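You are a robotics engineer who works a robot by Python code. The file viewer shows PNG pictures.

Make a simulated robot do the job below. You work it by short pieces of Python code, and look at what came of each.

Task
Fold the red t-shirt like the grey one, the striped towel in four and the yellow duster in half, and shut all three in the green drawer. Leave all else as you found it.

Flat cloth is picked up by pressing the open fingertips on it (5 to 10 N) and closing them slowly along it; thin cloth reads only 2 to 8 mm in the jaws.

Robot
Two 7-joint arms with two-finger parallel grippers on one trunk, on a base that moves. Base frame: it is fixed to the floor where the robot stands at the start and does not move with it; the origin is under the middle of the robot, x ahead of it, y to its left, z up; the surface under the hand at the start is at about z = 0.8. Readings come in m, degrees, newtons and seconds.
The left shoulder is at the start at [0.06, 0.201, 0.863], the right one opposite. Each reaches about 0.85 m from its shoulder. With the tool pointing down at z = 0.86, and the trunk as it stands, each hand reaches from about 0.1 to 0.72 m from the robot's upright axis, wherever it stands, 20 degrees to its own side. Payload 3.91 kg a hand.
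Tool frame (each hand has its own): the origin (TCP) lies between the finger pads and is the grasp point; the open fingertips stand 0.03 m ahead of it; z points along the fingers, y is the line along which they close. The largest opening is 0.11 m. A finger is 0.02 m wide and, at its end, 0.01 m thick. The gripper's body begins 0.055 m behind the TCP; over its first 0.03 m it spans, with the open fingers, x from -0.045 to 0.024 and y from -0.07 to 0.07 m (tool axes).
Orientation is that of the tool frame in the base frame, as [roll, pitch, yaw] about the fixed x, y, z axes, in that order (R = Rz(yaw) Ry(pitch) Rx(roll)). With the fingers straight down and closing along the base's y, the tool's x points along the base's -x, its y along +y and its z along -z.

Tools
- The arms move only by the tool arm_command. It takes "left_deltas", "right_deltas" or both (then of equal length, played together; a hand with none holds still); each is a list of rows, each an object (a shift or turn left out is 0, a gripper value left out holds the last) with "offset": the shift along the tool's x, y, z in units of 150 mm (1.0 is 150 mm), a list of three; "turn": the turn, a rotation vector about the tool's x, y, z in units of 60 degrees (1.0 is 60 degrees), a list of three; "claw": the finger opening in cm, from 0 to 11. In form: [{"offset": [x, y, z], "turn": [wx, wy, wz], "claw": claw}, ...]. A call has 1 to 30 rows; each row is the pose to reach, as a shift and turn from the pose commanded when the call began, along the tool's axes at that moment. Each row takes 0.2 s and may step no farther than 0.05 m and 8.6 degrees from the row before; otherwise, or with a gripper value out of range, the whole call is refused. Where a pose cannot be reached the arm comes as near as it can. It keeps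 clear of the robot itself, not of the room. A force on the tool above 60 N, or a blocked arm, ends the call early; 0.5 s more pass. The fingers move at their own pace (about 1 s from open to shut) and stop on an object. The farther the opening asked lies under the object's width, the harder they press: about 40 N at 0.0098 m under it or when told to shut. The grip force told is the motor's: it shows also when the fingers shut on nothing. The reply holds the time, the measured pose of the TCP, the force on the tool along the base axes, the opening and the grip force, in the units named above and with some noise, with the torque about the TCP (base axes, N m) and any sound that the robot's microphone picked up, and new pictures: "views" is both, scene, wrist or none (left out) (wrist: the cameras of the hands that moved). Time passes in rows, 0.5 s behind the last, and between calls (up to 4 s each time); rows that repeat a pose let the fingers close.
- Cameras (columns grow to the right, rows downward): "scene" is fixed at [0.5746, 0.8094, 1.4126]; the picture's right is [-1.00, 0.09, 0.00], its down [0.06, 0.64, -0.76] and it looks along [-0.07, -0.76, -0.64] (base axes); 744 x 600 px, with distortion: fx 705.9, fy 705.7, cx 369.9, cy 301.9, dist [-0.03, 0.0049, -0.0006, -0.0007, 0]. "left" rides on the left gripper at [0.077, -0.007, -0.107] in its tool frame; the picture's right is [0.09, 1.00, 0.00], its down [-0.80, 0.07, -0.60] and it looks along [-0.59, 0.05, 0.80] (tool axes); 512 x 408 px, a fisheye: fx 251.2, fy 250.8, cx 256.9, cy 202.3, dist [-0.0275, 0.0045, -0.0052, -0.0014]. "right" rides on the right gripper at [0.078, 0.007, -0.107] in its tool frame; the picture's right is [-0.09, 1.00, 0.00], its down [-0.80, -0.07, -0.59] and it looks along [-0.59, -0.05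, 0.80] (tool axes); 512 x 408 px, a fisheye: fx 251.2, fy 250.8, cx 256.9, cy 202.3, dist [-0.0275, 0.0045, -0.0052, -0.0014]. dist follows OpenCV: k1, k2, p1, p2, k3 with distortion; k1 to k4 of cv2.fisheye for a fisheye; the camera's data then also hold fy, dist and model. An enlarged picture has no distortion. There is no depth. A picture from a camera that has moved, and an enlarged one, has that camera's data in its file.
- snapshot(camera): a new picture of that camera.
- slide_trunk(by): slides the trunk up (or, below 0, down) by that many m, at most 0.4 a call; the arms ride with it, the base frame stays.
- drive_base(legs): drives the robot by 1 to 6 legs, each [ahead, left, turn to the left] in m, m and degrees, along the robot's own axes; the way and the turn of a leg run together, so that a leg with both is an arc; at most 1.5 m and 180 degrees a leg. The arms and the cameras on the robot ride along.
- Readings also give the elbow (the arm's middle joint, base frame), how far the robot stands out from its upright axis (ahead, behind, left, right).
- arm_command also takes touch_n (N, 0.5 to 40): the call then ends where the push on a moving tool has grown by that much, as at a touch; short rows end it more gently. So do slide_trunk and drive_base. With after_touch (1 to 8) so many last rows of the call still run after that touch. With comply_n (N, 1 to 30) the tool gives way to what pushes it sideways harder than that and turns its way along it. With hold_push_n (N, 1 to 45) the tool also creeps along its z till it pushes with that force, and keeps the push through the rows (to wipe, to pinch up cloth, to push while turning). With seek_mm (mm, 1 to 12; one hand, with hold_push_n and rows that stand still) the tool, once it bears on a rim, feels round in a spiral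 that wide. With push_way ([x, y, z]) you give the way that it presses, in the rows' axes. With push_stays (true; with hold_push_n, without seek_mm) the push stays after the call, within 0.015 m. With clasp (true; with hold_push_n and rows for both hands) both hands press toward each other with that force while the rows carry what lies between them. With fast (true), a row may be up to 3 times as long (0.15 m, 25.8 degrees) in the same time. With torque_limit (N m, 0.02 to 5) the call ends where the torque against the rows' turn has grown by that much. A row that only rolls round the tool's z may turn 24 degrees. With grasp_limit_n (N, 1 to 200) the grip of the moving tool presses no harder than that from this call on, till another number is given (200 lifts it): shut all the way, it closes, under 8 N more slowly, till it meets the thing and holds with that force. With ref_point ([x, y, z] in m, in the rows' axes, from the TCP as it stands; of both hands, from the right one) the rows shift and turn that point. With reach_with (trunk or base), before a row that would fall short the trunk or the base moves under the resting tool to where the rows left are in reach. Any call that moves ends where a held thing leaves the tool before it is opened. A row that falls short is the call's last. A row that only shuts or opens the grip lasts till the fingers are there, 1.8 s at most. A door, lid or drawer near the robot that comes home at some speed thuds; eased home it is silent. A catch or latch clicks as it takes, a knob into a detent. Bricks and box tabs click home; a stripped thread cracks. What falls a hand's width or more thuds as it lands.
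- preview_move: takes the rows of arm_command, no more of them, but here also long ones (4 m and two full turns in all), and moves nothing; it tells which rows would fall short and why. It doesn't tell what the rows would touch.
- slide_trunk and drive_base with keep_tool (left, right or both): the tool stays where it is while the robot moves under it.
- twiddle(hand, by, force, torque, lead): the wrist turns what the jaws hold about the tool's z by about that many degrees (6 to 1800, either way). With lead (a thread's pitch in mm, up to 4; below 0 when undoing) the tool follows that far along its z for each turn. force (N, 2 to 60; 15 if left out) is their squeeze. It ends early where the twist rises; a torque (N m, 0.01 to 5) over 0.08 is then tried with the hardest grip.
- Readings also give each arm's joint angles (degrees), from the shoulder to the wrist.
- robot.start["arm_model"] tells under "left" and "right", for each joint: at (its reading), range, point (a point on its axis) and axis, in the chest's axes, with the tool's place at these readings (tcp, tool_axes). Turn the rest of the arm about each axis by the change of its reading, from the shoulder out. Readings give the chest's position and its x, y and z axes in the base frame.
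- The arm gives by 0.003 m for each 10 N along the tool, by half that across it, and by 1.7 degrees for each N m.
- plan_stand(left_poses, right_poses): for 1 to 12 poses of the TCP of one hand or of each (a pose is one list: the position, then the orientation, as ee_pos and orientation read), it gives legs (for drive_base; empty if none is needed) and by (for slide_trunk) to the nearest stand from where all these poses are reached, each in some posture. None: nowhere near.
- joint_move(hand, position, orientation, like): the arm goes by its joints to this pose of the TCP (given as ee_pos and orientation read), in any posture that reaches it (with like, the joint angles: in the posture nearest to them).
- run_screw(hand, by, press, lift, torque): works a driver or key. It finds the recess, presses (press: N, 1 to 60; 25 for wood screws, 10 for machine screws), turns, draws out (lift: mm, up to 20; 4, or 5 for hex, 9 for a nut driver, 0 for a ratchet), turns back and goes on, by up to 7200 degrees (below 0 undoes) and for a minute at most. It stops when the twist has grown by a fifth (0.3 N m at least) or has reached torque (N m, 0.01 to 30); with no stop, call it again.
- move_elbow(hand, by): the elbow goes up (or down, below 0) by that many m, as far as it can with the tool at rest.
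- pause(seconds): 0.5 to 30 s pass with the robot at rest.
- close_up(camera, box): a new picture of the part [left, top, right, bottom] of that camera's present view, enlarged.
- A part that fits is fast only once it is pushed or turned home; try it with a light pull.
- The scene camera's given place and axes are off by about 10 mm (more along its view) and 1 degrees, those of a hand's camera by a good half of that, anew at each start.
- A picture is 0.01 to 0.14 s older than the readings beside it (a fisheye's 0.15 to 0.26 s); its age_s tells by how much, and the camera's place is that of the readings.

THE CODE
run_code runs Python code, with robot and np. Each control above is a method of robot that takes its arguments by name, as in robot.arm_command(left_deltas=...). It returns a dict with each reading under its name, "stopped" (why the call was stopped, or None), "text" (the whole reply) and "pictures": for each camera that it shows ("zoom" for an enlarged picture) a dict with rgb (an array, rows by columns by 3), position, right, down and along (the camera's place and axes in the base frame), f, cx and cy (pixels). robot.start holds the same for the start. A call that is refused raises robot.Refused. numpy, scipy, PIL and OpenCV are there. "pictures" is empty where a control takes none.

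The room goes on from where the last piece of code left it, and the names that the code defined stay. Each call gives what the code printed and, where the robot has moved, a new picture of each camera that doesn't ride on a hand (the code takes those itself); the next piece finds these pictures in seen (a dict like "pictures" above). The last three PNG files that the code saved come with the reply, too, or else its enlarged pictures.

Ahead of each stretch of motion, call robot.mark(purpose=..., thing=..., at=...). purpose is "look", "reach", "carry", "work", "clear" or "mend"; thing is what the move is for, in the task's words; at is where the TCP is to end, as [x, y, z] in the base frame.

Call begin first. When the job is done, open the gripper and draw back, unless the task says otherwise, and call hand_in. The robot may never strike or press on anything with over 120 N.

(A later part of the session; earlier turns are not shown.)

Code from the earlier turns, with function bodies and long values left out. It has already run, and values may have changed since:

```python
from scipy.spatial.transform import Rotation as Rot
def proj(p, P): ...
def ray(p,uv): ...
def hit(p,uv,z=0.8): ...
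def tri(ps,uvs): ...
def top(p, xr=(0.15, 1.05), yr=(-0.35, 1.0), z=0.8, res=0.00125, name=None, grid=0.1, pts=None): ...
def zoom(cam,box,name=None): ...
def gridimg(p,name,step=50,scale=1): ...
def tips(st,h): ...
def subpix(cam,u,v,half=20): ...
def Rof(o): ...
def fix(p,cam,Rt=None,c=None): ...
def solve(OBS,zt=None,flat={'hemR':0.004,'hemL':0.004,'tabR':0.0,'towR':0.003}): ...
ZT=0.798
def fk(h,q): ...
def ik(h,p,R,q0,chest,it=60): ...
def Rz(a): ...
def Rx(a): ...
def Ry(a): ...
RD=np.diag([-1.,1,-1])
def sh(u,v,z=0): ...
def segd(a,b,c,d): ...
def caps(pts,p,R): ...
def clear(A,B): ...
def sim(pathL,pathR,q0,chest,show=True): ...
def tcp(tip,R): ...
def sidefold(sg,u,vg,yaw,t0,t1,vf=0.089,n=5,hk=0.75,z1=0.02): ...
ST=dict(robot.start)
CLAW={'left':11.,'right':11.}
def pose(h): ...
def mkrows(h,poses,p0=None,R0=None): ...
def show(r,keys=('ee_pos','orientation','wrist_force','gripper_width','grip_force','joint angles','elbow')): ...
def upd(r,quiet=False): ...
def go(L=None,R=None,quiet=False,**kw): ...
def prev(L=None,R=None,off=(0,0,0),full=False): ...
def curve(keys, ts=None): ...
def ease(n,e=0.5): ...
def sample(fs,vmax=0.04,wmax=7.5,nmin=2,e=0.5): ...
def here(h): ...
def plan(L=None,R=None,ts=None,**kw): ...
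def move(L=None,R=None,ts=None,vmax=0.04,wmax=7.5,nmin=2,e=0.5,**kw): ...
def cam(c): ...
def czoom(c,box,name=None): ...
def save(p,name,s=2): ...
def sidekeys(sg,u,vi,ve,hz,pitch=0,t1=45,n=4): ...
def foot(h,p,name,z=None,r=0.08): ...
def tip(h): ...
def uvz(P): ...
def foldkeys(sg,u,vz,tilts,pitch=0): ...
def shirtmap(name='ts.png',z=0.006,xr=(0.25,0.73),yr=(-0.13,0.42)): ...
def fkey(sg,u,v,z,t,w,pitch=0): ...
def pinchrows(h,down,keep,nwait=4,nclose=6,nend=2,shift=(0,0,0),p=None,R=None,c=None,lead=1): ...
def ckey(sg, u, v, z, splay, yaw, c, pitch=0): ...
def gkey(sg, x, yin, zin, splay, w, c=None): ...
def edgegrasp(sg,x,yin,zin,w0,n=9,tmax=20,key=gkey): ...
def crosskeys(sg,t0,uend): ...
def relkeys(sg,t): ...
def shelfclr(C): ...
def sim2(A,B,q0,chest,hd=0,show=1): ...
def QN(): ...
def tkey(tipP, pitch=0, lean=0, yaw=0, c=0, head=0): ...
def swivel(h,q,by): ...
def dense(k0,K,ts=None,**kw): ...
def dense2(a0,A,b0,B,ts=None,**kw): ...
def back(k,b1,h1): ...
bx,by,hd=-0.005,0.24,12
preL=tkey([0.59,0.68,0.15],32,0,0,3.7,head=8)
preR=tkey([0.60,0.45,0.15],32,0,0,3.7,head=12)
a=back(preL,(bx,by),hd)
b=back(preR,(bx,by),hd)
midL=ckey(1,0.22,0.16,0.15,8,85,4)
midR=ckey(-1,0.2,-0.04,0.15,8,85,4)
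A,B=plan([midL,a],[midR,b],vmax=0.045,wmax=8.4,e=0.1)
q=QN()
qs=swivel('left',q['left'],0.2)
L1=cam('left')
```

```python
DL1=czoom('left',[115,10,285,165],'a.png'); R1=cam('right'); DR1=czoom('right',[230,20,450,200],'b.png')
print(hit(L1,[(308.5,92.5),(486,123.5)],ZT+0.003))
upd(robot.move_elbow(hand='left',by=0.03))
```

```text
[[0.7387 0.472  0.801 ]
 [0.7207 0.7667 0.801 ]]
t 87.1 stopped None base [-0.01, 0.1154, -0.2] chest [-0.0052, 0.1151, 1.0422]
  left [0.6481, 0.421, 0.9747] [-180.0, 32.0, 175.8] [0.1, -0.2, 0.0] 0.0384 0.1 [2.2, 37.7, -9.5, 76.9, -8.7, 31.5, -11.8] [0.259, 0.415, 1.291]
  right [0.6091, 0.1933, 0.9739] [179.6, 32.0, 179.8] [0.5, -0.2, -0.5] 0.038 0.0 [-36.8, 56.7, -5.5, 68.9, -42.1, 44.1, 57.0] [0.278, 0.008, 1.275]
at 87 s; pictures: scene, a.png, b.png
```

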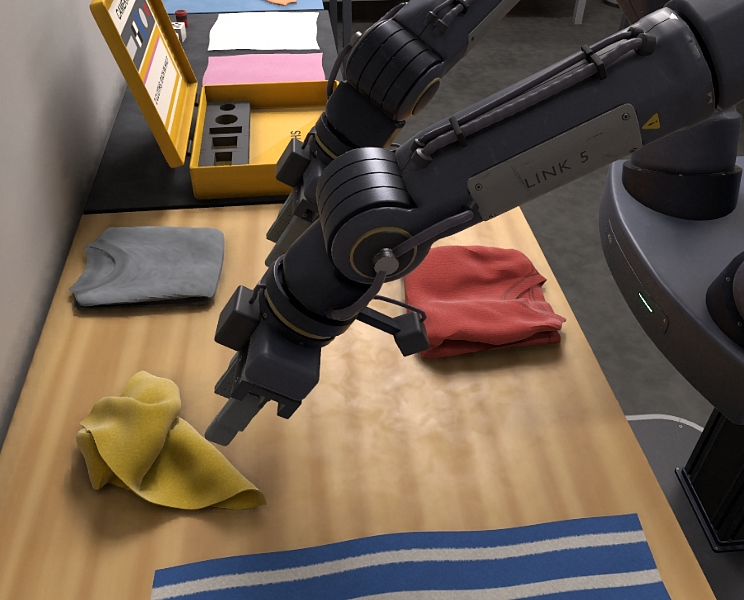

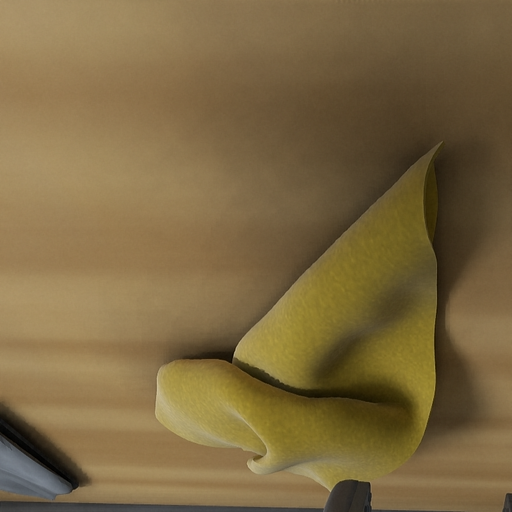

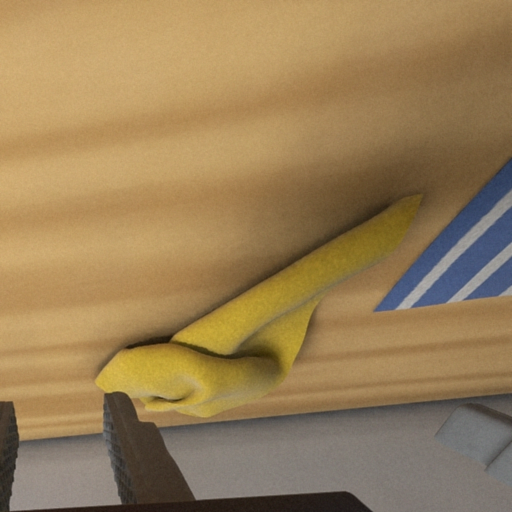

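```python
ch=[bx+0.004,by,1.0426]
pkL=tkey([0.70,0.738,0.003],37,0,0,head=4); pkR=tkey([0.718,0.50,0.003],37,0,0,head=8)
A,B=dense2(preL,[pkL],preR,[pkR]); q=sim2(A,B,QN(),ch,hd,show=100)
KL=[tkey([0.655,0.735,0.10],24,14,-32),tkey([0.51,0.725,0.17],2,28,-82),tkey([0.37,0.715,0.11],-15,30,-128),tkey([0.285,0.705,0.02],-25,28,-168)]
KR=[tkey([0.67,0.505,0.10],24,12,48),tkey([0.52,0.50,0.17],2,20,95),tkey([0.385,0.495,0.11],-15,24,140),tkey([0.30,0.49,0.02],-22,24,175)]
A,B=dense2(pkL,KL,pkR,KR); print(len(A)); sim2(A,B,q,ch,hd,show=7);
```

```text
L [  5  42  -8  74  -8  30 -14] 0.0 [0.21 0.6  1.27] R [-36  61  -6  65 -42  44  57] 0.0 [0.31 0.21 1.26] clr 0.076 (3, 3) shelf 0.028
L [ 17  71   2  38  -5  32 -28] 0.0 [0.29 0.63 1.11] R [-27  96  -5  17 -41  49  49] 0.0 [0.36 0.27 1.06] clr 0.083 (3, 3) shelf 0.028
  worst arm-arm 0.076 shelf 0.018 ik 0.000
42
L [ 16  71   1  38  -6  33 -28] 0.0 [0.29 0.63 1.12] R [-27  95  -4  18 -41  49  46] 0.0 [0.36 0.27 1.07] clr 0.083 (3, 3) shelf 0.03
L [ 10  65  -5  40 -14  42 -35] 0.0 [0.29 0.61 1.16] R [-26  85   3  26 -39  51  20] 0.0 [0.37 0.25 1.12] clr 0.086 (3, 3) shelf 0.047
L [  3  55  -9  48 -27  56 -55] 0.0 [0.27 0.58 1.22] R [-24  72  15  39 -35  58 -13] 0.0 [0.37 0.2  1.18] clr 0.111 (3, 3) shelf 0.059
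L [ -5  40 -12  73 -44  65 -86] 0.0 [0.21 0.56 1.29] R [-19  59  29  61 -30  62 -41] 0.0 [0.36 0.14 1.24] clr 0.082 (1, 2) shelf 0.063
L [  -2   35  -10   94  -53   66 -116] 0.0 [0.18 0.57 1.31] R [-11  61  40  81 -31  52 -66] 0.0 [0.38 0.11 1.22] clr 0.071 (1, 3) shelf 0.05
L [   3   37   -8  104  -57   63 -138] 0.0 [0.19 0.59 1.29] R [ -7  66  43  91 -38  44 -82] 0.0 [0.4  0.11 1.18] clr 0.057 (1, 3) shelf 0.034
L [   6   42   -7  107  -61   61 -150] 0.0 [0.21 0.6  1.27] R [ -6  72  43  94 -43  40 -91] 0.0 [0.41 0.12 1.15] clr 0.051 (1, 3) shelf 0.024
  worst arm-arm 0.051 shelf 0.024 ik 0.000
at 87 s; pictures: none, as the robot has not moved
```

```python
def fwd(k,b1,h1):
    b0=np.r_[ST['robot x, y, heading'][:2],0]; M=Rz(h1-ST['robot x, y, heading'][2])
    return (M@(k[0]-b0)+np.r_[b1,0],M@k[1],k[2])
for bx,by,hd in((-0.005,0.22,14),(0.0,0.21,14),(0.0,0.21,12)):
    ch=[bx+0.004,by,1.0426]; print(bx,by,hd)
    pkL=tkey([0.70,0.738,0.003],37,0,0,head=8); pkR=tkey([0.718,0.50,0.003],37,0,0,head=20)
    A,B=dense2(fwd(here('left'),(bx,by),hd),[pkL],fwd(here('right'),(bx,by),hd),[pkR]); q=sim2(A,B,QN(),ch,hd,show=100)
    KL=[tkey([0.655,0.735,0.10],24,18,-30),tkey([0.51,0.725,0.17],2,32,-82),tkey([0.37,0.715,0.11],-15,34,-128),tkey([0.285,0.705,0.02],-25,32,-168)]
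    KR=[tkey([0.67,0.505,0.10],24,16,54),tkey([0.52,0.50,0.17],2,24,95),tkey([0.385,0.495,0.11],-15,28,135),tkey([0.30,0.49,0.02],-20,28,168)]
    A,B=dense2(pkL,KL,pkR,KR); sim2(A,B,q,ch,hd,show=20);
```

```text
-0.005 0.22 14
L [  4  41  -8  74  -8  30 -13] 0.0 [0.2  0.58 1.28] R [-36  60  -5  66 -42  43  56] 0.0 [0.31 0.19 1.26] clr 0.078 (3, 3) shelf 0.042
L [ 14  75   0  31  -5  34 -24] 0.0 [0.29 0.61 1.1 ] R [-24  92   0  24 -42  41  38] 0.0 [0.37 0.24 1.08] clr 0.094 (3, 3) shelf 0.047
  worst arm-arm 0.078 shelf 0.031 ik 0.000
L [ 14  75  -1  31  -6  36 -24] 0.0 [0.29 0.61 1.1 ] R [-24  91   1  24 -42  42  35] 0.0 [0.37 0.24 1.08] clr 0.094 (3, 3) shelf 0.049
L [ -7  46 -16  64 -41  63 -77] 0.0 [0.23 0.54 1.27] R [-18  61  28  57 -33  59 -33] 0.0 [0.37 0.13 1.23] clr 0.082 (1, 2) shelf 0.089
L [   0   42  -12  105  -62   60 -144] 0.0 [0.2  0.57 1.28] R [ -6  69  42  95 -44  35 -77] 0.0 [0.41 0.1  1.17] clr 0.045 (1, 3) shelf 0.057
L [   2   44  -12  105  -63   60 -149] 0.0 [0.21 0.57 1.27] R [ -6  71  42  96 -47  33 -80] 0.0 [0.42 0.11 1.16] clr 0.042 (1, 3) shelf 0.053
  worst arm-arm 0.042 shelf 0.049 ik 0.000
0.0 0.21 14
L [  4  41  -8  74  -8  30 -13] 0.0 [0.2  0.57 1.28] R [-36  60  -5  66 -42  43  56] 0.0 [0.32 0.19 1.26] clr 0.078 (3, 3) shelf 0.052
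L [ 16  75   0  31  -5  35 -25] 0.0 [0.29 0.6  1.1 ] R [-25  93   0  22 -42  42  38] 0.0 [0.37 0.24 1.07] clr 0.094 (3, 3) shelf 0.052
  worst arm-arm 0.078 shelf 0.038 ik 0.000
L [ 15  74   0  31  -6  36 -26] 0.0 [0.29 0.6  1.1 ] R [-25  93   1  22 -41  43  35] 0.0 [0.37 0.24 1.08] clr 0.094 (3, 3) shelf 0.054
L [ -6  45 -15  64 -41  62 -77] 0.0 [0.23 0.53 1.28] R [-19  62  28  56 -33  59 -32] 0.0 [0.37 0.13 1.23] clr 0.082 (1, 2) shelf 0.094
L [   2   41  -12  105  -63   60 -145] 0.0 [0.21 0.56 1.28] R [ -8  69  42  94 -44  35 -76] 0.0 [0.41 0.1  1.17] clr 0.045 (1, 3) shelf 0.062
L [   3   44  -12  106  -64   59 -150] 0.0 [0.22 0.57 1.27] R [ -7  72  41  95 -47  33 -80] 0.0 [0.42 0.11 1.16] clr 0.042 (1, 3) shelf 0.058
  worst arm-arm 0.042 shelf 0.054 ik 0.000
0.0 0.21 12
L [  5  41  -8  74  -8  30 -14] 0.0 [0.21 0.57 1.28] R [-36  60  -5  65 -42  43  56] 0.0 [0.32 0.18 1.26] clr 0.078 (3, 3) shelf 0.059
L [ 18  72   0  35  -5  33 -26] 0.0 [0.29 0.61 1.11] R [-26  98   2  13 -41  46  34] 0.0 [0.37 0.24 1.05] clr 0.094 (3, 3) shelf 0.051
  worst arm-arm 0.078 shelf 0.043 ik 0.000
L [ 17  72   0  35  -5  34 -26] 0.0 [0.29 0.6  1.11] R [-26  97   3  14 -40  46  31] 0.0 [0.37 0.24 1.05] clr 0.094 (3, 3) shelf 0.054
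L [ -4  43 -15  66 -42  61 -77] 0.0 [0.23 0.53 1.28] R [-22  64  27  53 -31  60 -33] 0.0 [0.37 0.14 1.22] clr 0.082 (1, 2) shelf 0.094
L [   4   40  -13  106  -63   59 -145] 0.0 [0.21 0.56 1.28] R [-10  70  41  93 -42  35 -78] 0.0 [0.41 0.1  1.17] clr 0.045 (1, 3) shelf 0.062
L [   5   42  -12  107  -65   58 -149] 0.0 [0.22 0.57 1.27] R [-10  72  41  94 -45  33 -82] 0.0 [0.41 0.11 1.16] clr 0.042 (1, 3) shelf 0.058
  worst arm-arm 0.042 shelf 0.054 ik 0.000
at 87 s; pictures: none, as the robot has not moved
```

```python
upd(robot.drive_base(legs=[[0.019,0.093,14.2]]))
L1=cam('left');R1=cam('right'); save(L1,'l.png'); save(R1,'r.png')
top(L1,xr=(0.5,0.85),yr=(0.35,0.85),z=ZT+0.003,res=0.0005,grid=0.05,name='a.png');
```

```text
t 88.8 stopped None base [0.0002, 0.2099, 14.1] chest [0.0021, 0.2108, 1.0422]
  left [0.5612, 0.6668, 0.9744] [-179.9, 32.0, -170.0] [0.1, 0.0, 0.2] 0.0384 0.1 [2.3, 37.7, -9.3, 76.9, -8.9, 31.5, -11.7] [0.185, 0.566, 1.291]
  right [0.5789, 0.4365, 0.974] [179.6, 32.0, -166.1] [0.1, 0.2, -0.2] 0.038 0.1 [-36.8, 56.7, -5.5, 68.9, -42.1, 44.1, 57.0] [0.303, 0.176, 1.275]
at 89 s; pictures: scene, l.png, r.png, a.png
```

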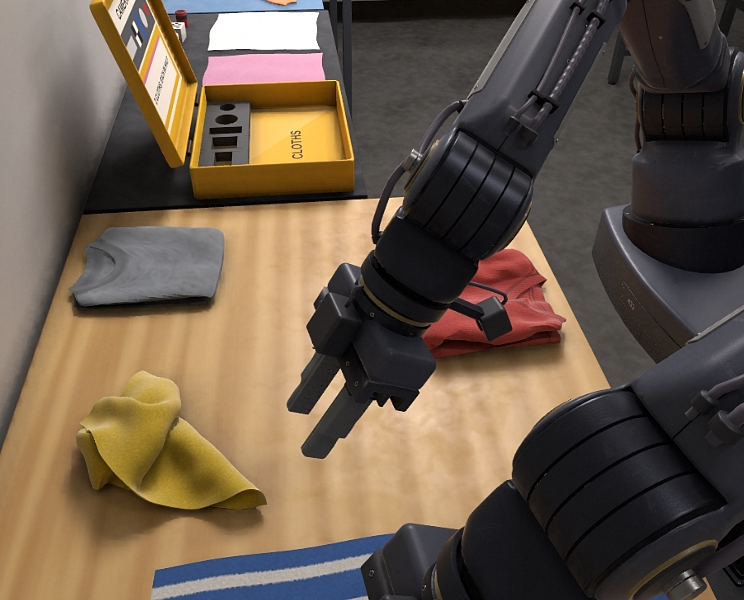

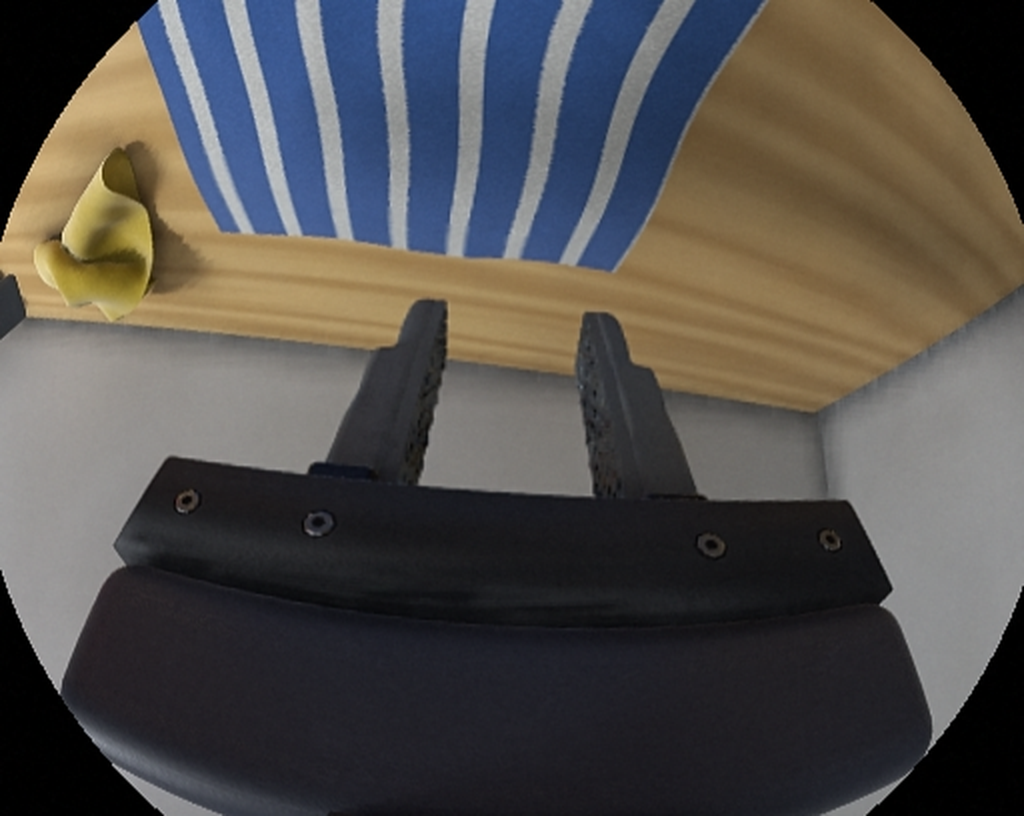

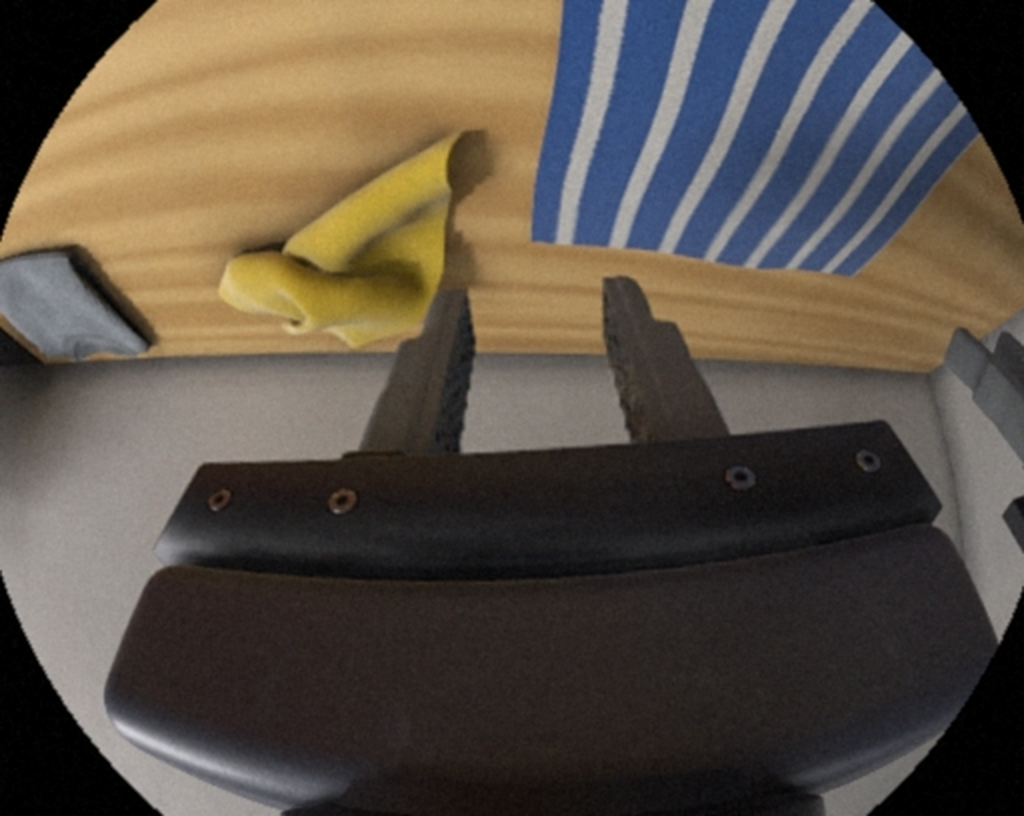

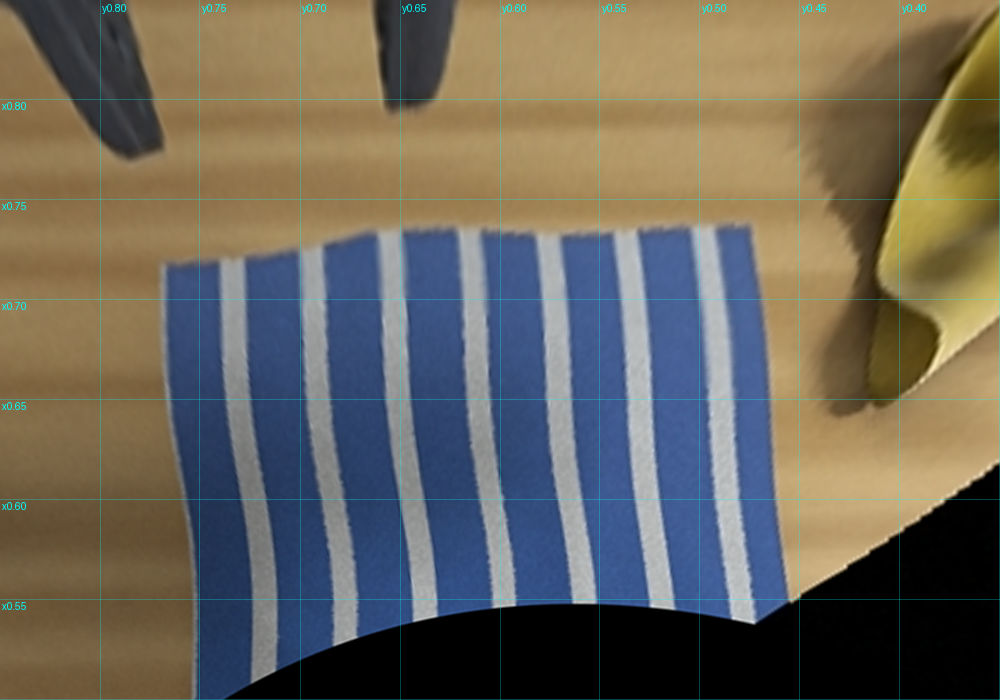

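```python
DL2=czoom('left',[0,55,110,175]); DR2=czoom('right',[95,45,260,190])
def pkey(C,pitch,head,c,lean=0):
    R=Rz(head)@Ry(-pitch)@Rx(lean)@RD
    t=np.array(C)+[0,0,ZT]-0.01*np.sign(pitch)*R[:,0]
    return (tcp(t,R),R,c)
KL=[pkey([0.675,0.732,0.05],36,7,3.7),pkey([0.701,0.7415,0.012],37,6,3.7)]
KR=[pkey([0.69,0.49,0.06],36,18,3.7),pkey([0.716,0.498,0.012],37,19,3.7)]
A,B=plan(KL,KR,[0,0.68,1],vmax=0.035); print(len(A),prev(A,B)); sim2(A,B,QN(),ST['chest position'],14.1,show=100)
robot.mark(purpose='reach',thing='striped towel',at=KL[-1][0].tolist())
move(KL,KR,[0,0.68,1],vmax=0.035)
L1=cam('left');R1=cam('right'); foot('left',L1,'a.png',z=ZT+0.003);foot('right',R1,'b.png',z=ZT+0.003); save(R1,'r.png')
```

```text
8 every row is in reach
L [  5  42  -8  72  -8  32 -14] 0.0 [0.2  0.58 1.27] R [-35  60  -5  64 -42  44  55] 0.0 [0.32 0.19 1.26] clr 0.079 (3, 3) shelf 0.05
L [ 15  78   1  22  -4  42 -28] 0.0 [0.29 0.6  1.08] R [-25  95   1  17 -40  46  36] 0.0 [0.37 0.24 1.07] clr 0.099 (3, 3) shelf 0.056
  worst arm-arm 0.079 shelf 0.035 ik 0.000
t 91.5 stopped None base [0.0002, 0.21, 14.1] chest [0.0029, 0.211, 1.0422]
  left [0.6913, 0.7401, 0.8409] [179.9, 37.1, -174.2] [-0.4, 0.2, 0.2] 0.0384 0.0 [15.2, 76.6, 1.4, 23.7, -4.5, 40.7, -27.9] [0.291, 0.601, 1.086]
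  right [0.7072, 0.4949, 0.841] [179.8, 37.1, -161.3] [0.3, 0.5, -0.2] 0.038 0.0 [-25.0, 93.4, -0.5, 18.1, -39.3, 45.3, 36.2] [0.369, 0.239, 1.072]
  >> left joints allow a turn about the tool's z of: [150.0, -210.0] | right joints allow a turn about the tool's z of: [140.0, -210.0]
at 91 s; pictures: scene, a.png, b.png, r.png
```

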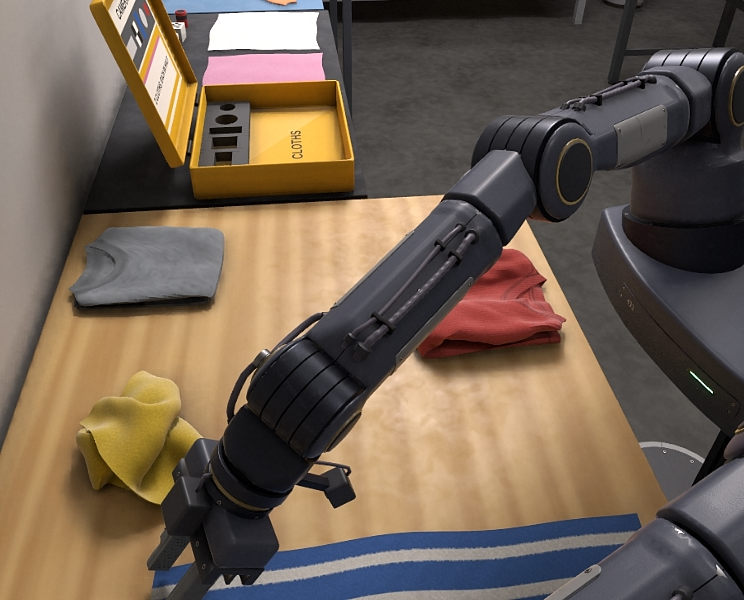

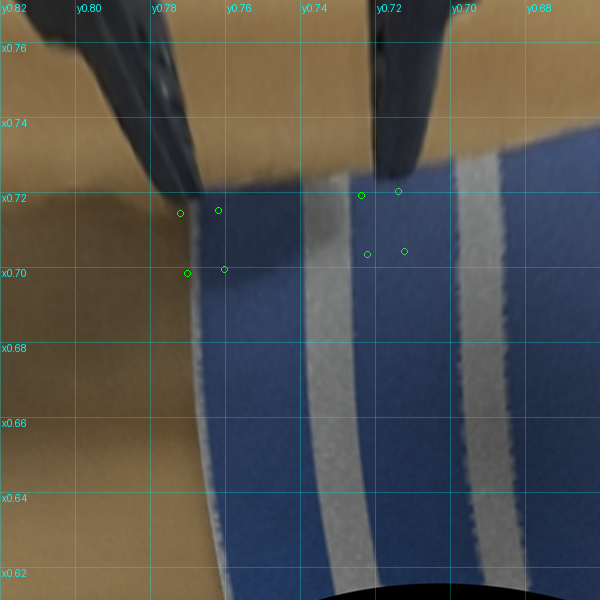

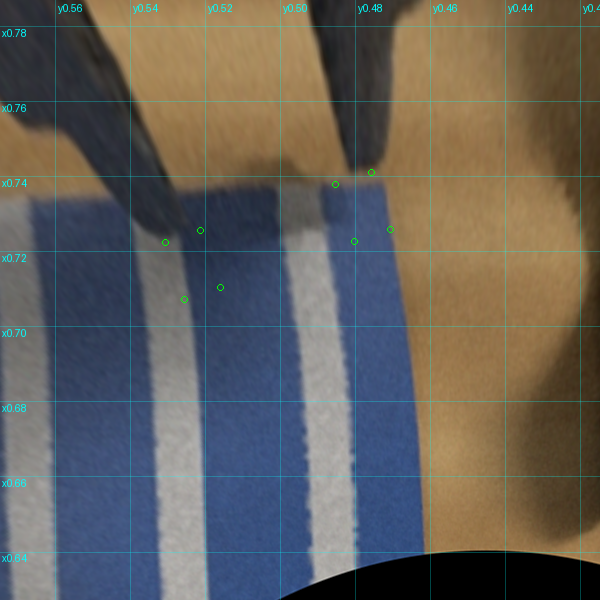

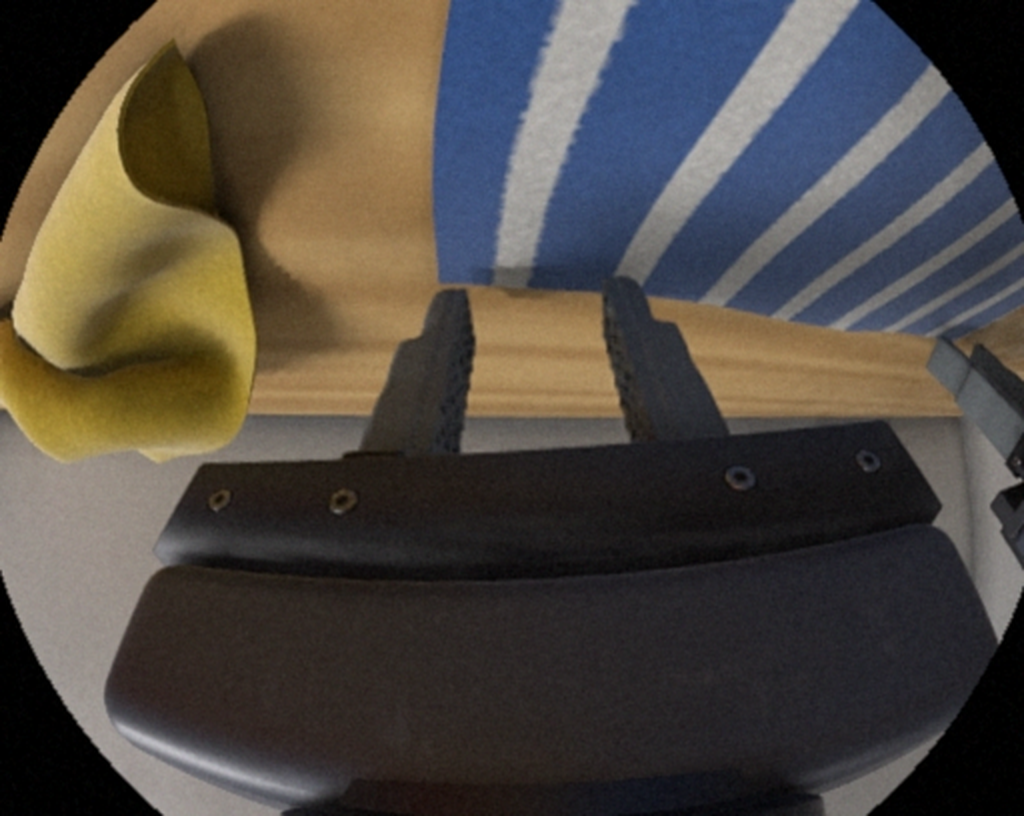

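```python
DR3=czoom('right',[0,10,150,240])
def pinch2(h,down,keep,nwait=5,nclose=8,nend=3,shift=(0,0,0)):
    p,R=pose(h); w=ST[h+'_gripper_width']; c=CLAW[h]; p=p+np.array(shift); D=np.array([0,0,-down]); out=[(p+D*0.6,R,c)]+[(p+D,R,c)]*nwait
    for i in range(1,nclose+1):
        s=i/nclose; out.append((p+D+keep*R[:,1]*min(s*w,w-0.004)/2,R,c*(1-s)))
    return out+[out[-1]]*nend
pw=pose('left')[1].T@[0,0,-1]; print(pw,pose('right')[1].T@[0,0,-1])
robot.mark(purpose='reach',thing='striped towel',at=[0.693,0.722,0.83])
go(pinch2('left',0.009,-1,shift=(0,-0.002,0)),pinch2('right',0.009,1,shift=(0,0.0005,0)),hold_push_n=7,push_way=pw.tolist())
czoom('left',[180,70,340,200],'a.png'); czoom('right',[190,60,350,190],'b.png');
```

```text
[ 0.60320799 -0.00139205  0.79758271] [ 0.60320799 -0.00278409  0.79757907]
t 95.4 stopped None base [0.0002, 0.21, 14.1] chest [0.002, 0.2104, 1.0422]
  left [0.6931, 0.7216, 0.8314] [179.5, 37.2, -174.4] [0.5, 1.1, 7.1] 0.0023 31.0 [13.8, 75.7, 0.3, 28.6, -5.1, 36.5, -25.9] [0.293, 0.595, 1.094]
  right [0.7025, 0.5109, 0.8312] [179.8, 37.6, -160.9] [2.7, -0.7, 6.6] 0.0021 39.9 [-25.9, 100.8, 0.6, 5.5, -38.0, 49.5, 32.7] [0.359, 0.254, 1.033]
  >> left joints allow a turn about the tool's z of: [150.0, -210.0] | right joints allow a turn about the tool's z of: [140.0, -200.0]
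at 95 s; pictures: scene, a.png, b.png
```

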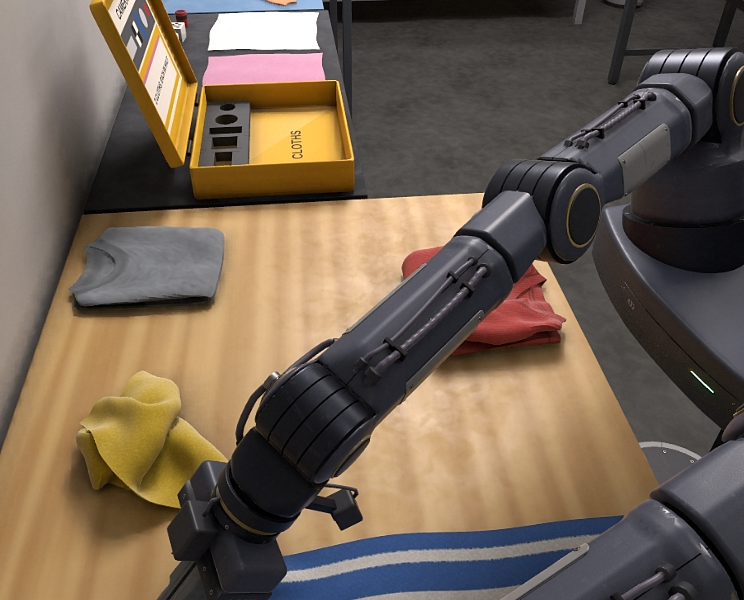

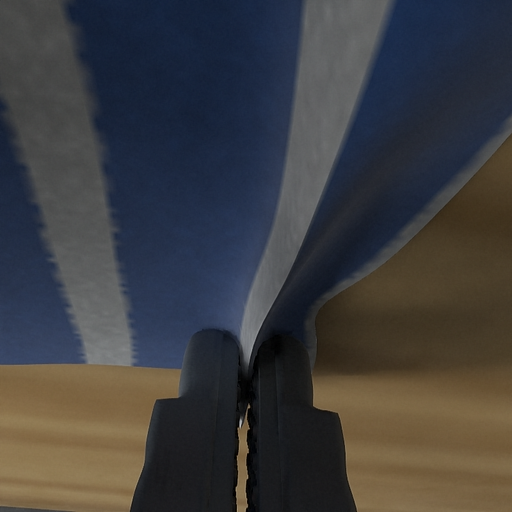

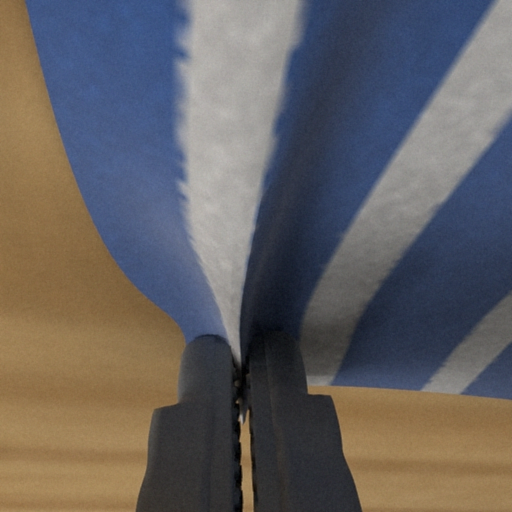

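```python
KL=[tkey([0.66,0.719,0.10],24,17,-30),tkey([0.51,0.71,0.17],2,30,-82),tkey([0.37,0.70,0.115],-15,32,-128),tkey([0.279,0.694,0.024],-25,30,-168)]
KR=[tkey([0.672,0.513,0.10],24,15,54),tkey([0.523,0.506,0.17],2,22,95),tkey([0.385,0.498,0.115],-15,24,133),tkey([0.296,0.492,0.024],-20,22,166)]
A,B=plan(KL,KR,vmax=0.04,wmax=8.3,e=0.1); print(len(A),prev(A[:30],B[:30])); sim2(A,B,QN(),ST['chest position'],14.1,show=6);
```

```text
33 every row is in reach
L [ 13  76  -1  27  -7  40 -27] 0.0 [0.3  0.59 1.1 ] R [-26 100   2   5 -37  51  27] 0.0 [0.36 0.25 1.04] clr 0.064 (3, 3) shelf 0.066
L [  4  65 -10  37 -18  47 -37] 0.0 [0.29 0.56 1.17] R [-26  86   7  21 -35  55   0] 0.0 [0.37 0.23 1.12] clr 0.071 (3, 3) shelf 0.086
L [ -3  52 -13  52 -31  60 -65] 0.0 [0.25 0.54 1.24] R [-24  69  17  42 -31  59 -25] 0.0 [0.37 0.18 1.2 ] clr 0.085 (1, 2) shelf 0.091
L [ -7  39 -14  77 -45  65 -95] 0.0 [0.2  0.53 1.3 ] R [-19  60  29  63 -27  59 -45] 0.0 [0.37 0.13 1.24] clr 0.062 (1, 2) shelf 0.092
L [  -5   36  -12   95  -54   65 -122] 0.0 [0.18 0.54 1.31] R [-14  62  37  79 -28  51 -63] 0.0 [0.39 0.11 1.22] clr 0.05 (1, 3) shelf 0.082
L [   1   39  -11  105  -60   61 -144] 0.0 [0.19 0.56 1.29] R [-13  67  38  89 -36  42 -77] 0.0 [0.4  0.12 1.19] clr 0.036 (1, 3) shelf 0.063
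L [   3   42  -11  106  -62   60 -151] 0.0 [0.21 0.57 1.27] R [-13  70  38  91 -39  40 -82] 0.0 [0.4  0.13 1.17] clr 0.032 (1, 3) shelf 0.057
  worst arm-arm 0.032 shelf 0.057 ik 0.000
at 95 s; pictures: scene
```

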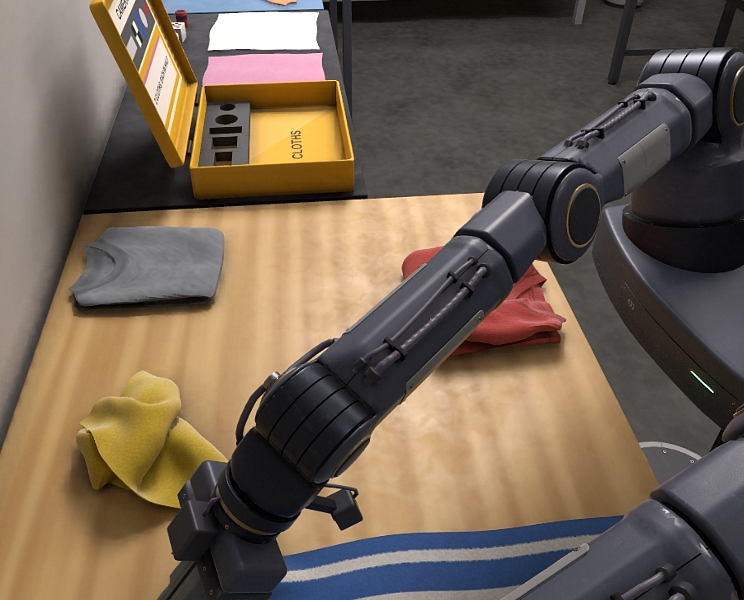

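```python
def autots(KL,KR,v=0.04,w=8.3):
    d=np.zeros(len(KL or KR))
    for h,K in(('left',KL),('right',KR)):
        if K is None: continue
        K=[here(h)]+K
        d=np.maximum(d,[max(np.linalg.norm(a[0]-b[0])/v,np.degrees(Rot.from_matrix(a[1].T@b[1]).magnitude())/w) for a,b in zip(K[:-1],K[1:])])
    return np.r_[0,np.cumsum(d)]/d.sum()
ts=autots(KL,KR); A,B=plan(KL,KR,ts,vmax=0.04,wmax=8.3,e=0.15); print(len(A))
robot.mark(purpose='work',thing='striped towel',at=KL[-1][0].tolist())
move(KL,KR,ts,vmax=0.04,wmax=8.3,e=0.15,grasp_limit_n=35)
L1=cam('left');R1=cam('right'); save(L1,'l.png'); save(R1,'r.png')
```

```text
27
t 101.3 stopped None base [0.0002, 0.21, 14.1] chest [0.0021, 0.2105, 1.043]
  left [0.2914, 0.6676, 0.8425] [-146.8, 18.8, 11.3] [2.0, -26.8, -2.8] 0.0021 30.1 [2.7, 42.3, -9.2, 106.9, -61.2, 60.6, -149.4] [0.206, 0.567, 1.274]
  right [0.303, 0.4921, 0.8522] [-160.8, 26.1, -14.1] [-2.0, 26.5, 3.3] 0.0029 39.8 [-12.5, 70.8, 39.1, 90.6, -38.9, 36.9, -81.6] [0.403, 0.13, 1.171]
  >> left joints allow a turn about the tool's z of: [20.0, -360.0] | right joints allow a turn about the tool's z of: [320.0, -110.0]
at 101 s; pictures: scene, l.png, r.png
```

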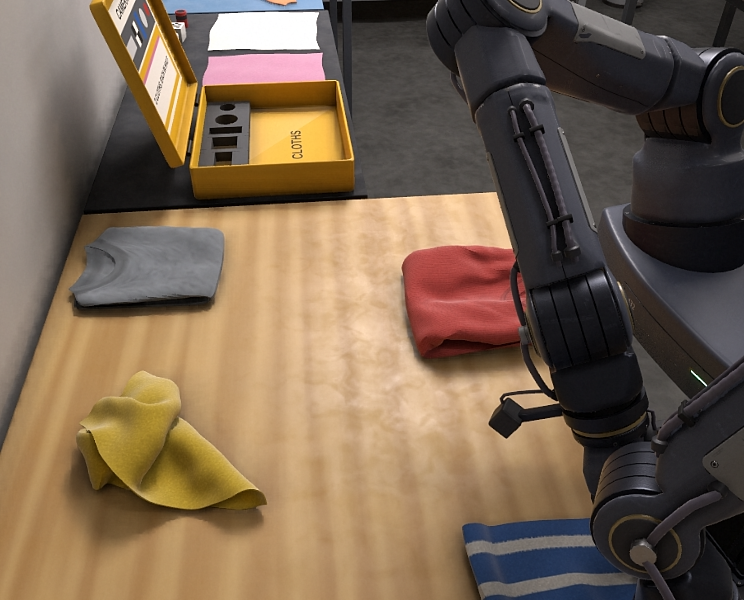

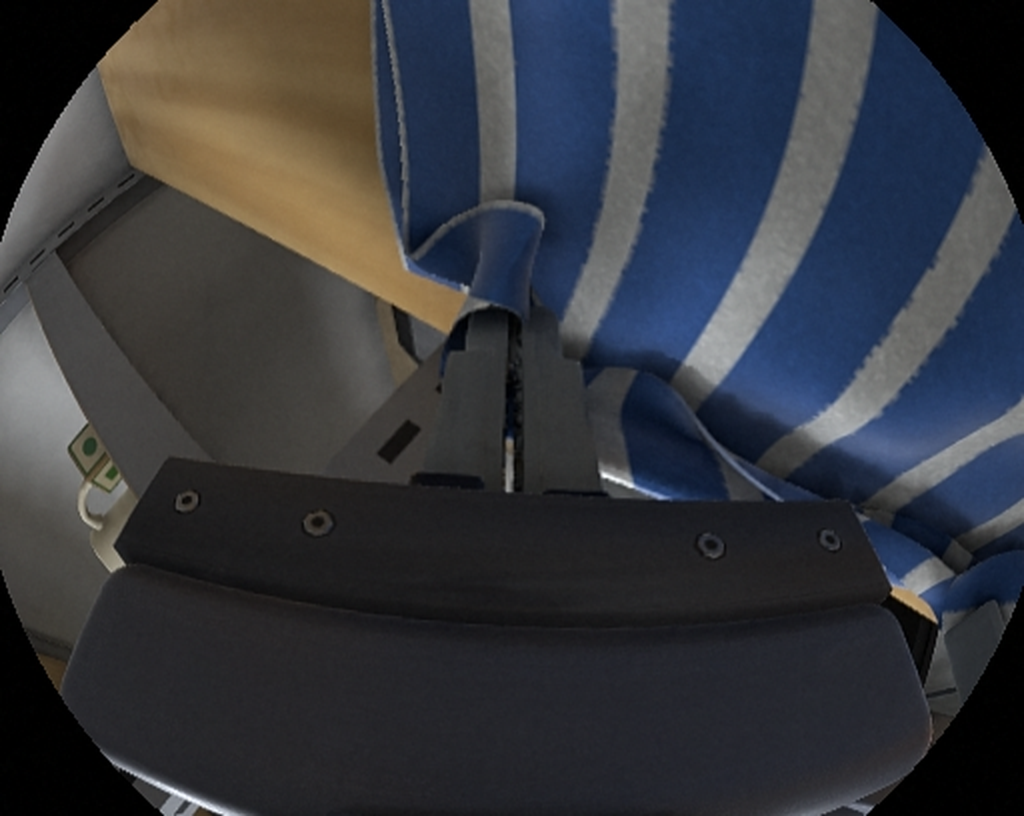

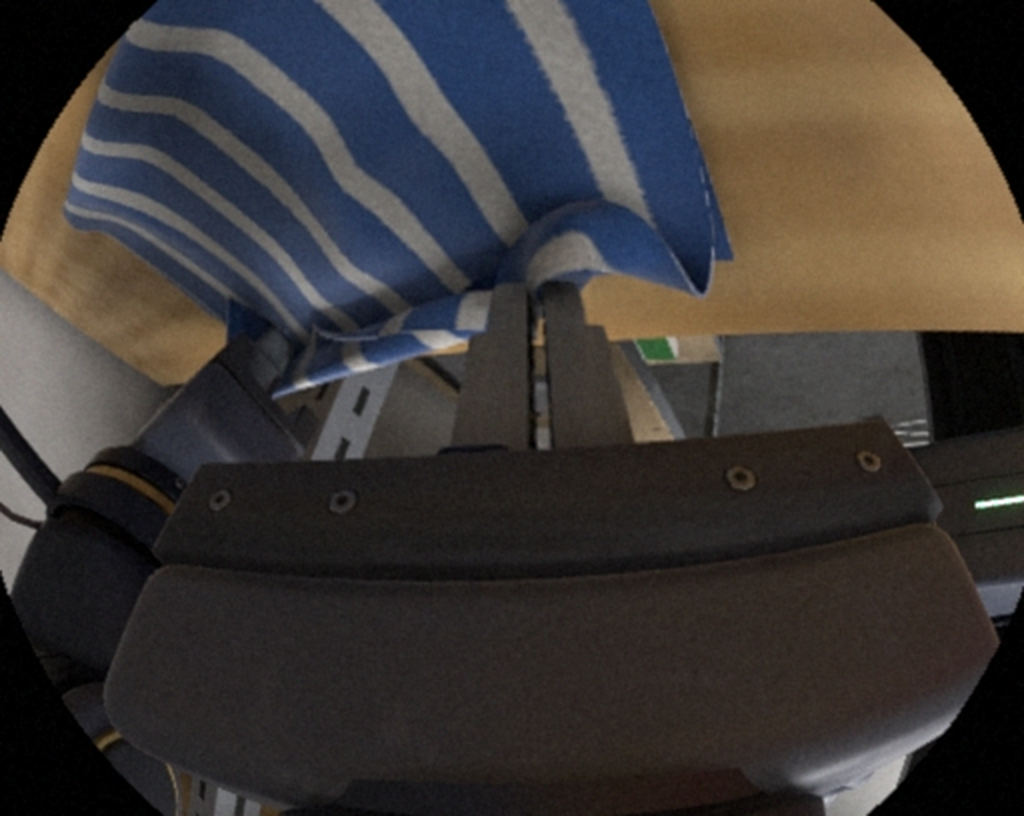

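```python
def gofrom(cL,cR,L,R,**kw):
    a={}
    if L is not None: a['left_deltas']=mkrows('left',L,cL[0],cL[1]); CLAW['left']=L[-1][2]
    if R is not None: a['right_deltas']=mkrows('right',R,cR[0],cR[1]); CLAW['right']=R[-1][2]
    return upd(robot.arm_command(**a,**kw))
cL,cR=KL[-1],KR[-1]
eL=tkey([0.284,0.686,0.026],-20,24,-120); eR=tkey([0.299,0.500,0.026],-16,17,118)
A,B=dense2(cL,[eL],cR,[eR],wmax=8.3,e=0.1); print(len(A)); sim2(A,B,QN(),ST['chest position'],14.1,show=10)
robot.mark(purpose='mend',thing='striped towel',at=eL[0].tolist())
gofrom(cL,cR,A,B)
L1=cam('left');R1=cam('right'); save(L1,'l.png'); save(R1,'r.png')
```

```text
7
L [   3   42  -10  106  -61   60 -145] 0.0 [0.2  0.57 1.28] R [-14  70  36  90 -37  39 -76] 0.0 [0.4  0.14 1.18] clr 0.035 (2, 3) shelf 0.056
L [   1   39  -15  107  -54   53 -108] 0.0 [0.19 0.56 1.29] R [-25  67  26  86 -26  41 -41] 0.0 [0.36 0.17 1.21] clr 0.048 (1, 2) shelf 0.042
  worst arm-arm 0.035 shelf 0.042 ik 0.000
t 103.1 stopped None base [0.0002, 0.21, 14.1] chest [0.0018, 0.2106, 1.0429]
  left [0.2932, 0.6712, 0.8477] [-150.5, -8.4, 53.4] [0.6, -6.1, -0.5] 0.0023 30.2 [1.0, 38.8, -14.4, 107.0, -53.5, 53.6, -108.5] [0.192, 0.561, 1.289]
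  right [0.3044, 0.4951, 0.8517] [172.9, 22.7, -65.8] [-0.5, 5.6, 0.6] 0.0021 39.7 [-25.0, 66.8, 26.0, 86.1, -25.5, 40.5, -41.0] [0.361, 0.172, 1.213]
  >> left joints allow a turn about the tool's z of: [70.0, -310.0] | right joints allow a turn about the tool's z of: [270.0, -150.0]
at 103 s; pictures: scene, l.png, r.png
```

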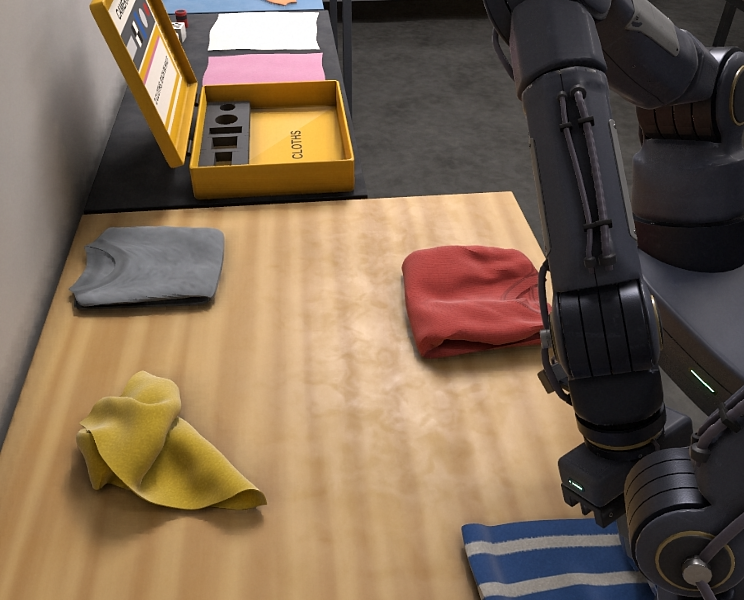

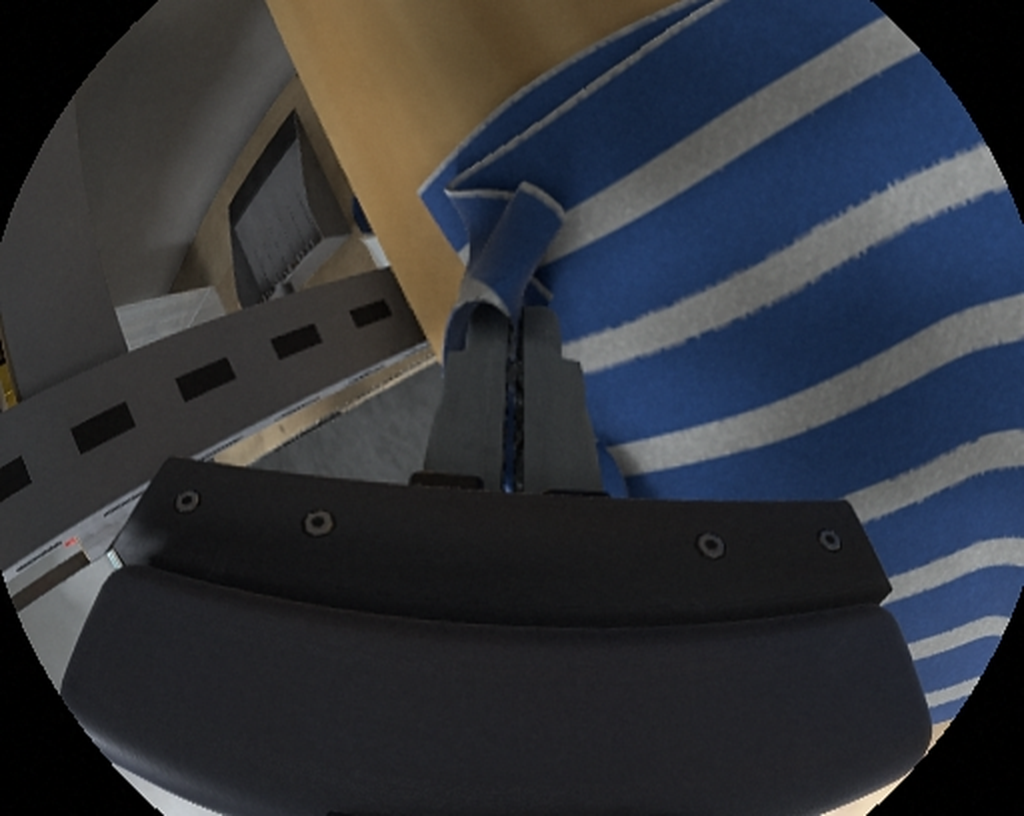

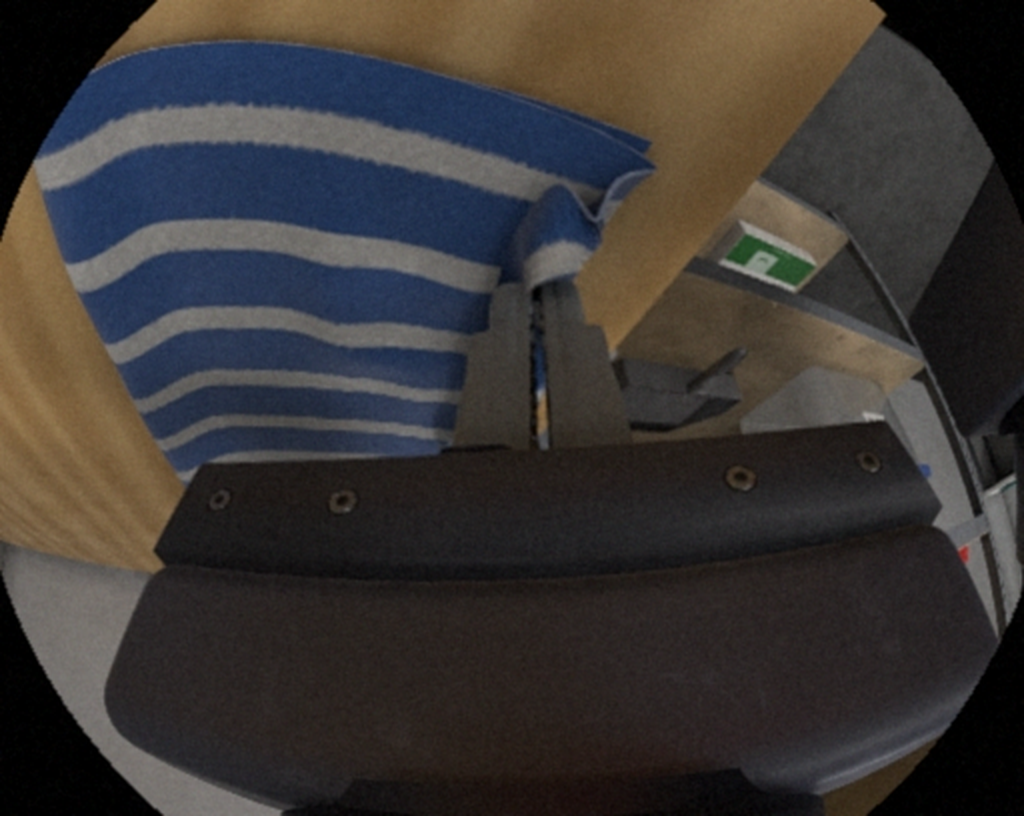

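```python
cL,cR=eL,eR
def rel(c,sg,inw):
    p,R=c[0]+np.array(inw),c[1]; out=[(c[0]+0.6*np.array(inw),R,0),(p,R,0)]
    out+=[(p+sg*R[:,1]*w/2,R,w*100+0.2) for w in(0.007,0.014,0.02,0.02)]
    q=out[-1][0]
    out+=[(q-R[:,2]*d,R,2.2) for d in(0.008,0.02,0.038,0.055)]
    return out
A=rel(cL,1,[0,-0.004,-0.002]); B=rel(cR,-1,[0,0.004,-0.002])
robot.mark(purpose='clear',thing='striped towel',at=A[-1][0].tolist())
gofrom(cL,cR,A,B)
L1=cam('left');R1=cam('right'); save(L1,'l.png'); save(R1,'r.png')
```

```text
t 106.3 stopped None base [0.0002, 0.21, 14.1] chest [0.002, 0.2105, 1.0429]
  left [0.3181, 0.6425, 0.8861] [-150.4, -8.7, 53.3] [0.0, -0.3, 0.4] 0.0223 0.0 [-3.6, 36.1, -11.5, 104.6, -49.5, 61.5, -109.2] [0.182, 0.547, 1.304]
  right [0.3294, 0.4857, 0.8958] [172.5, 22.1, -66.1] [0.1, -0.4, -0.3] 0.0221 0.1 [-23.0, 62.4, 28.1, 83.6, -23.5, 48.4, -43.2] [0.361, 0.15, 1.231]
  >> left joints allow a turn about the tool's z of: [70.0, -300.0] | right joints allow a turn about the tool's z of: [170.0, -130.0]
at 106 s; pictures: scene, l.png, r.png
```

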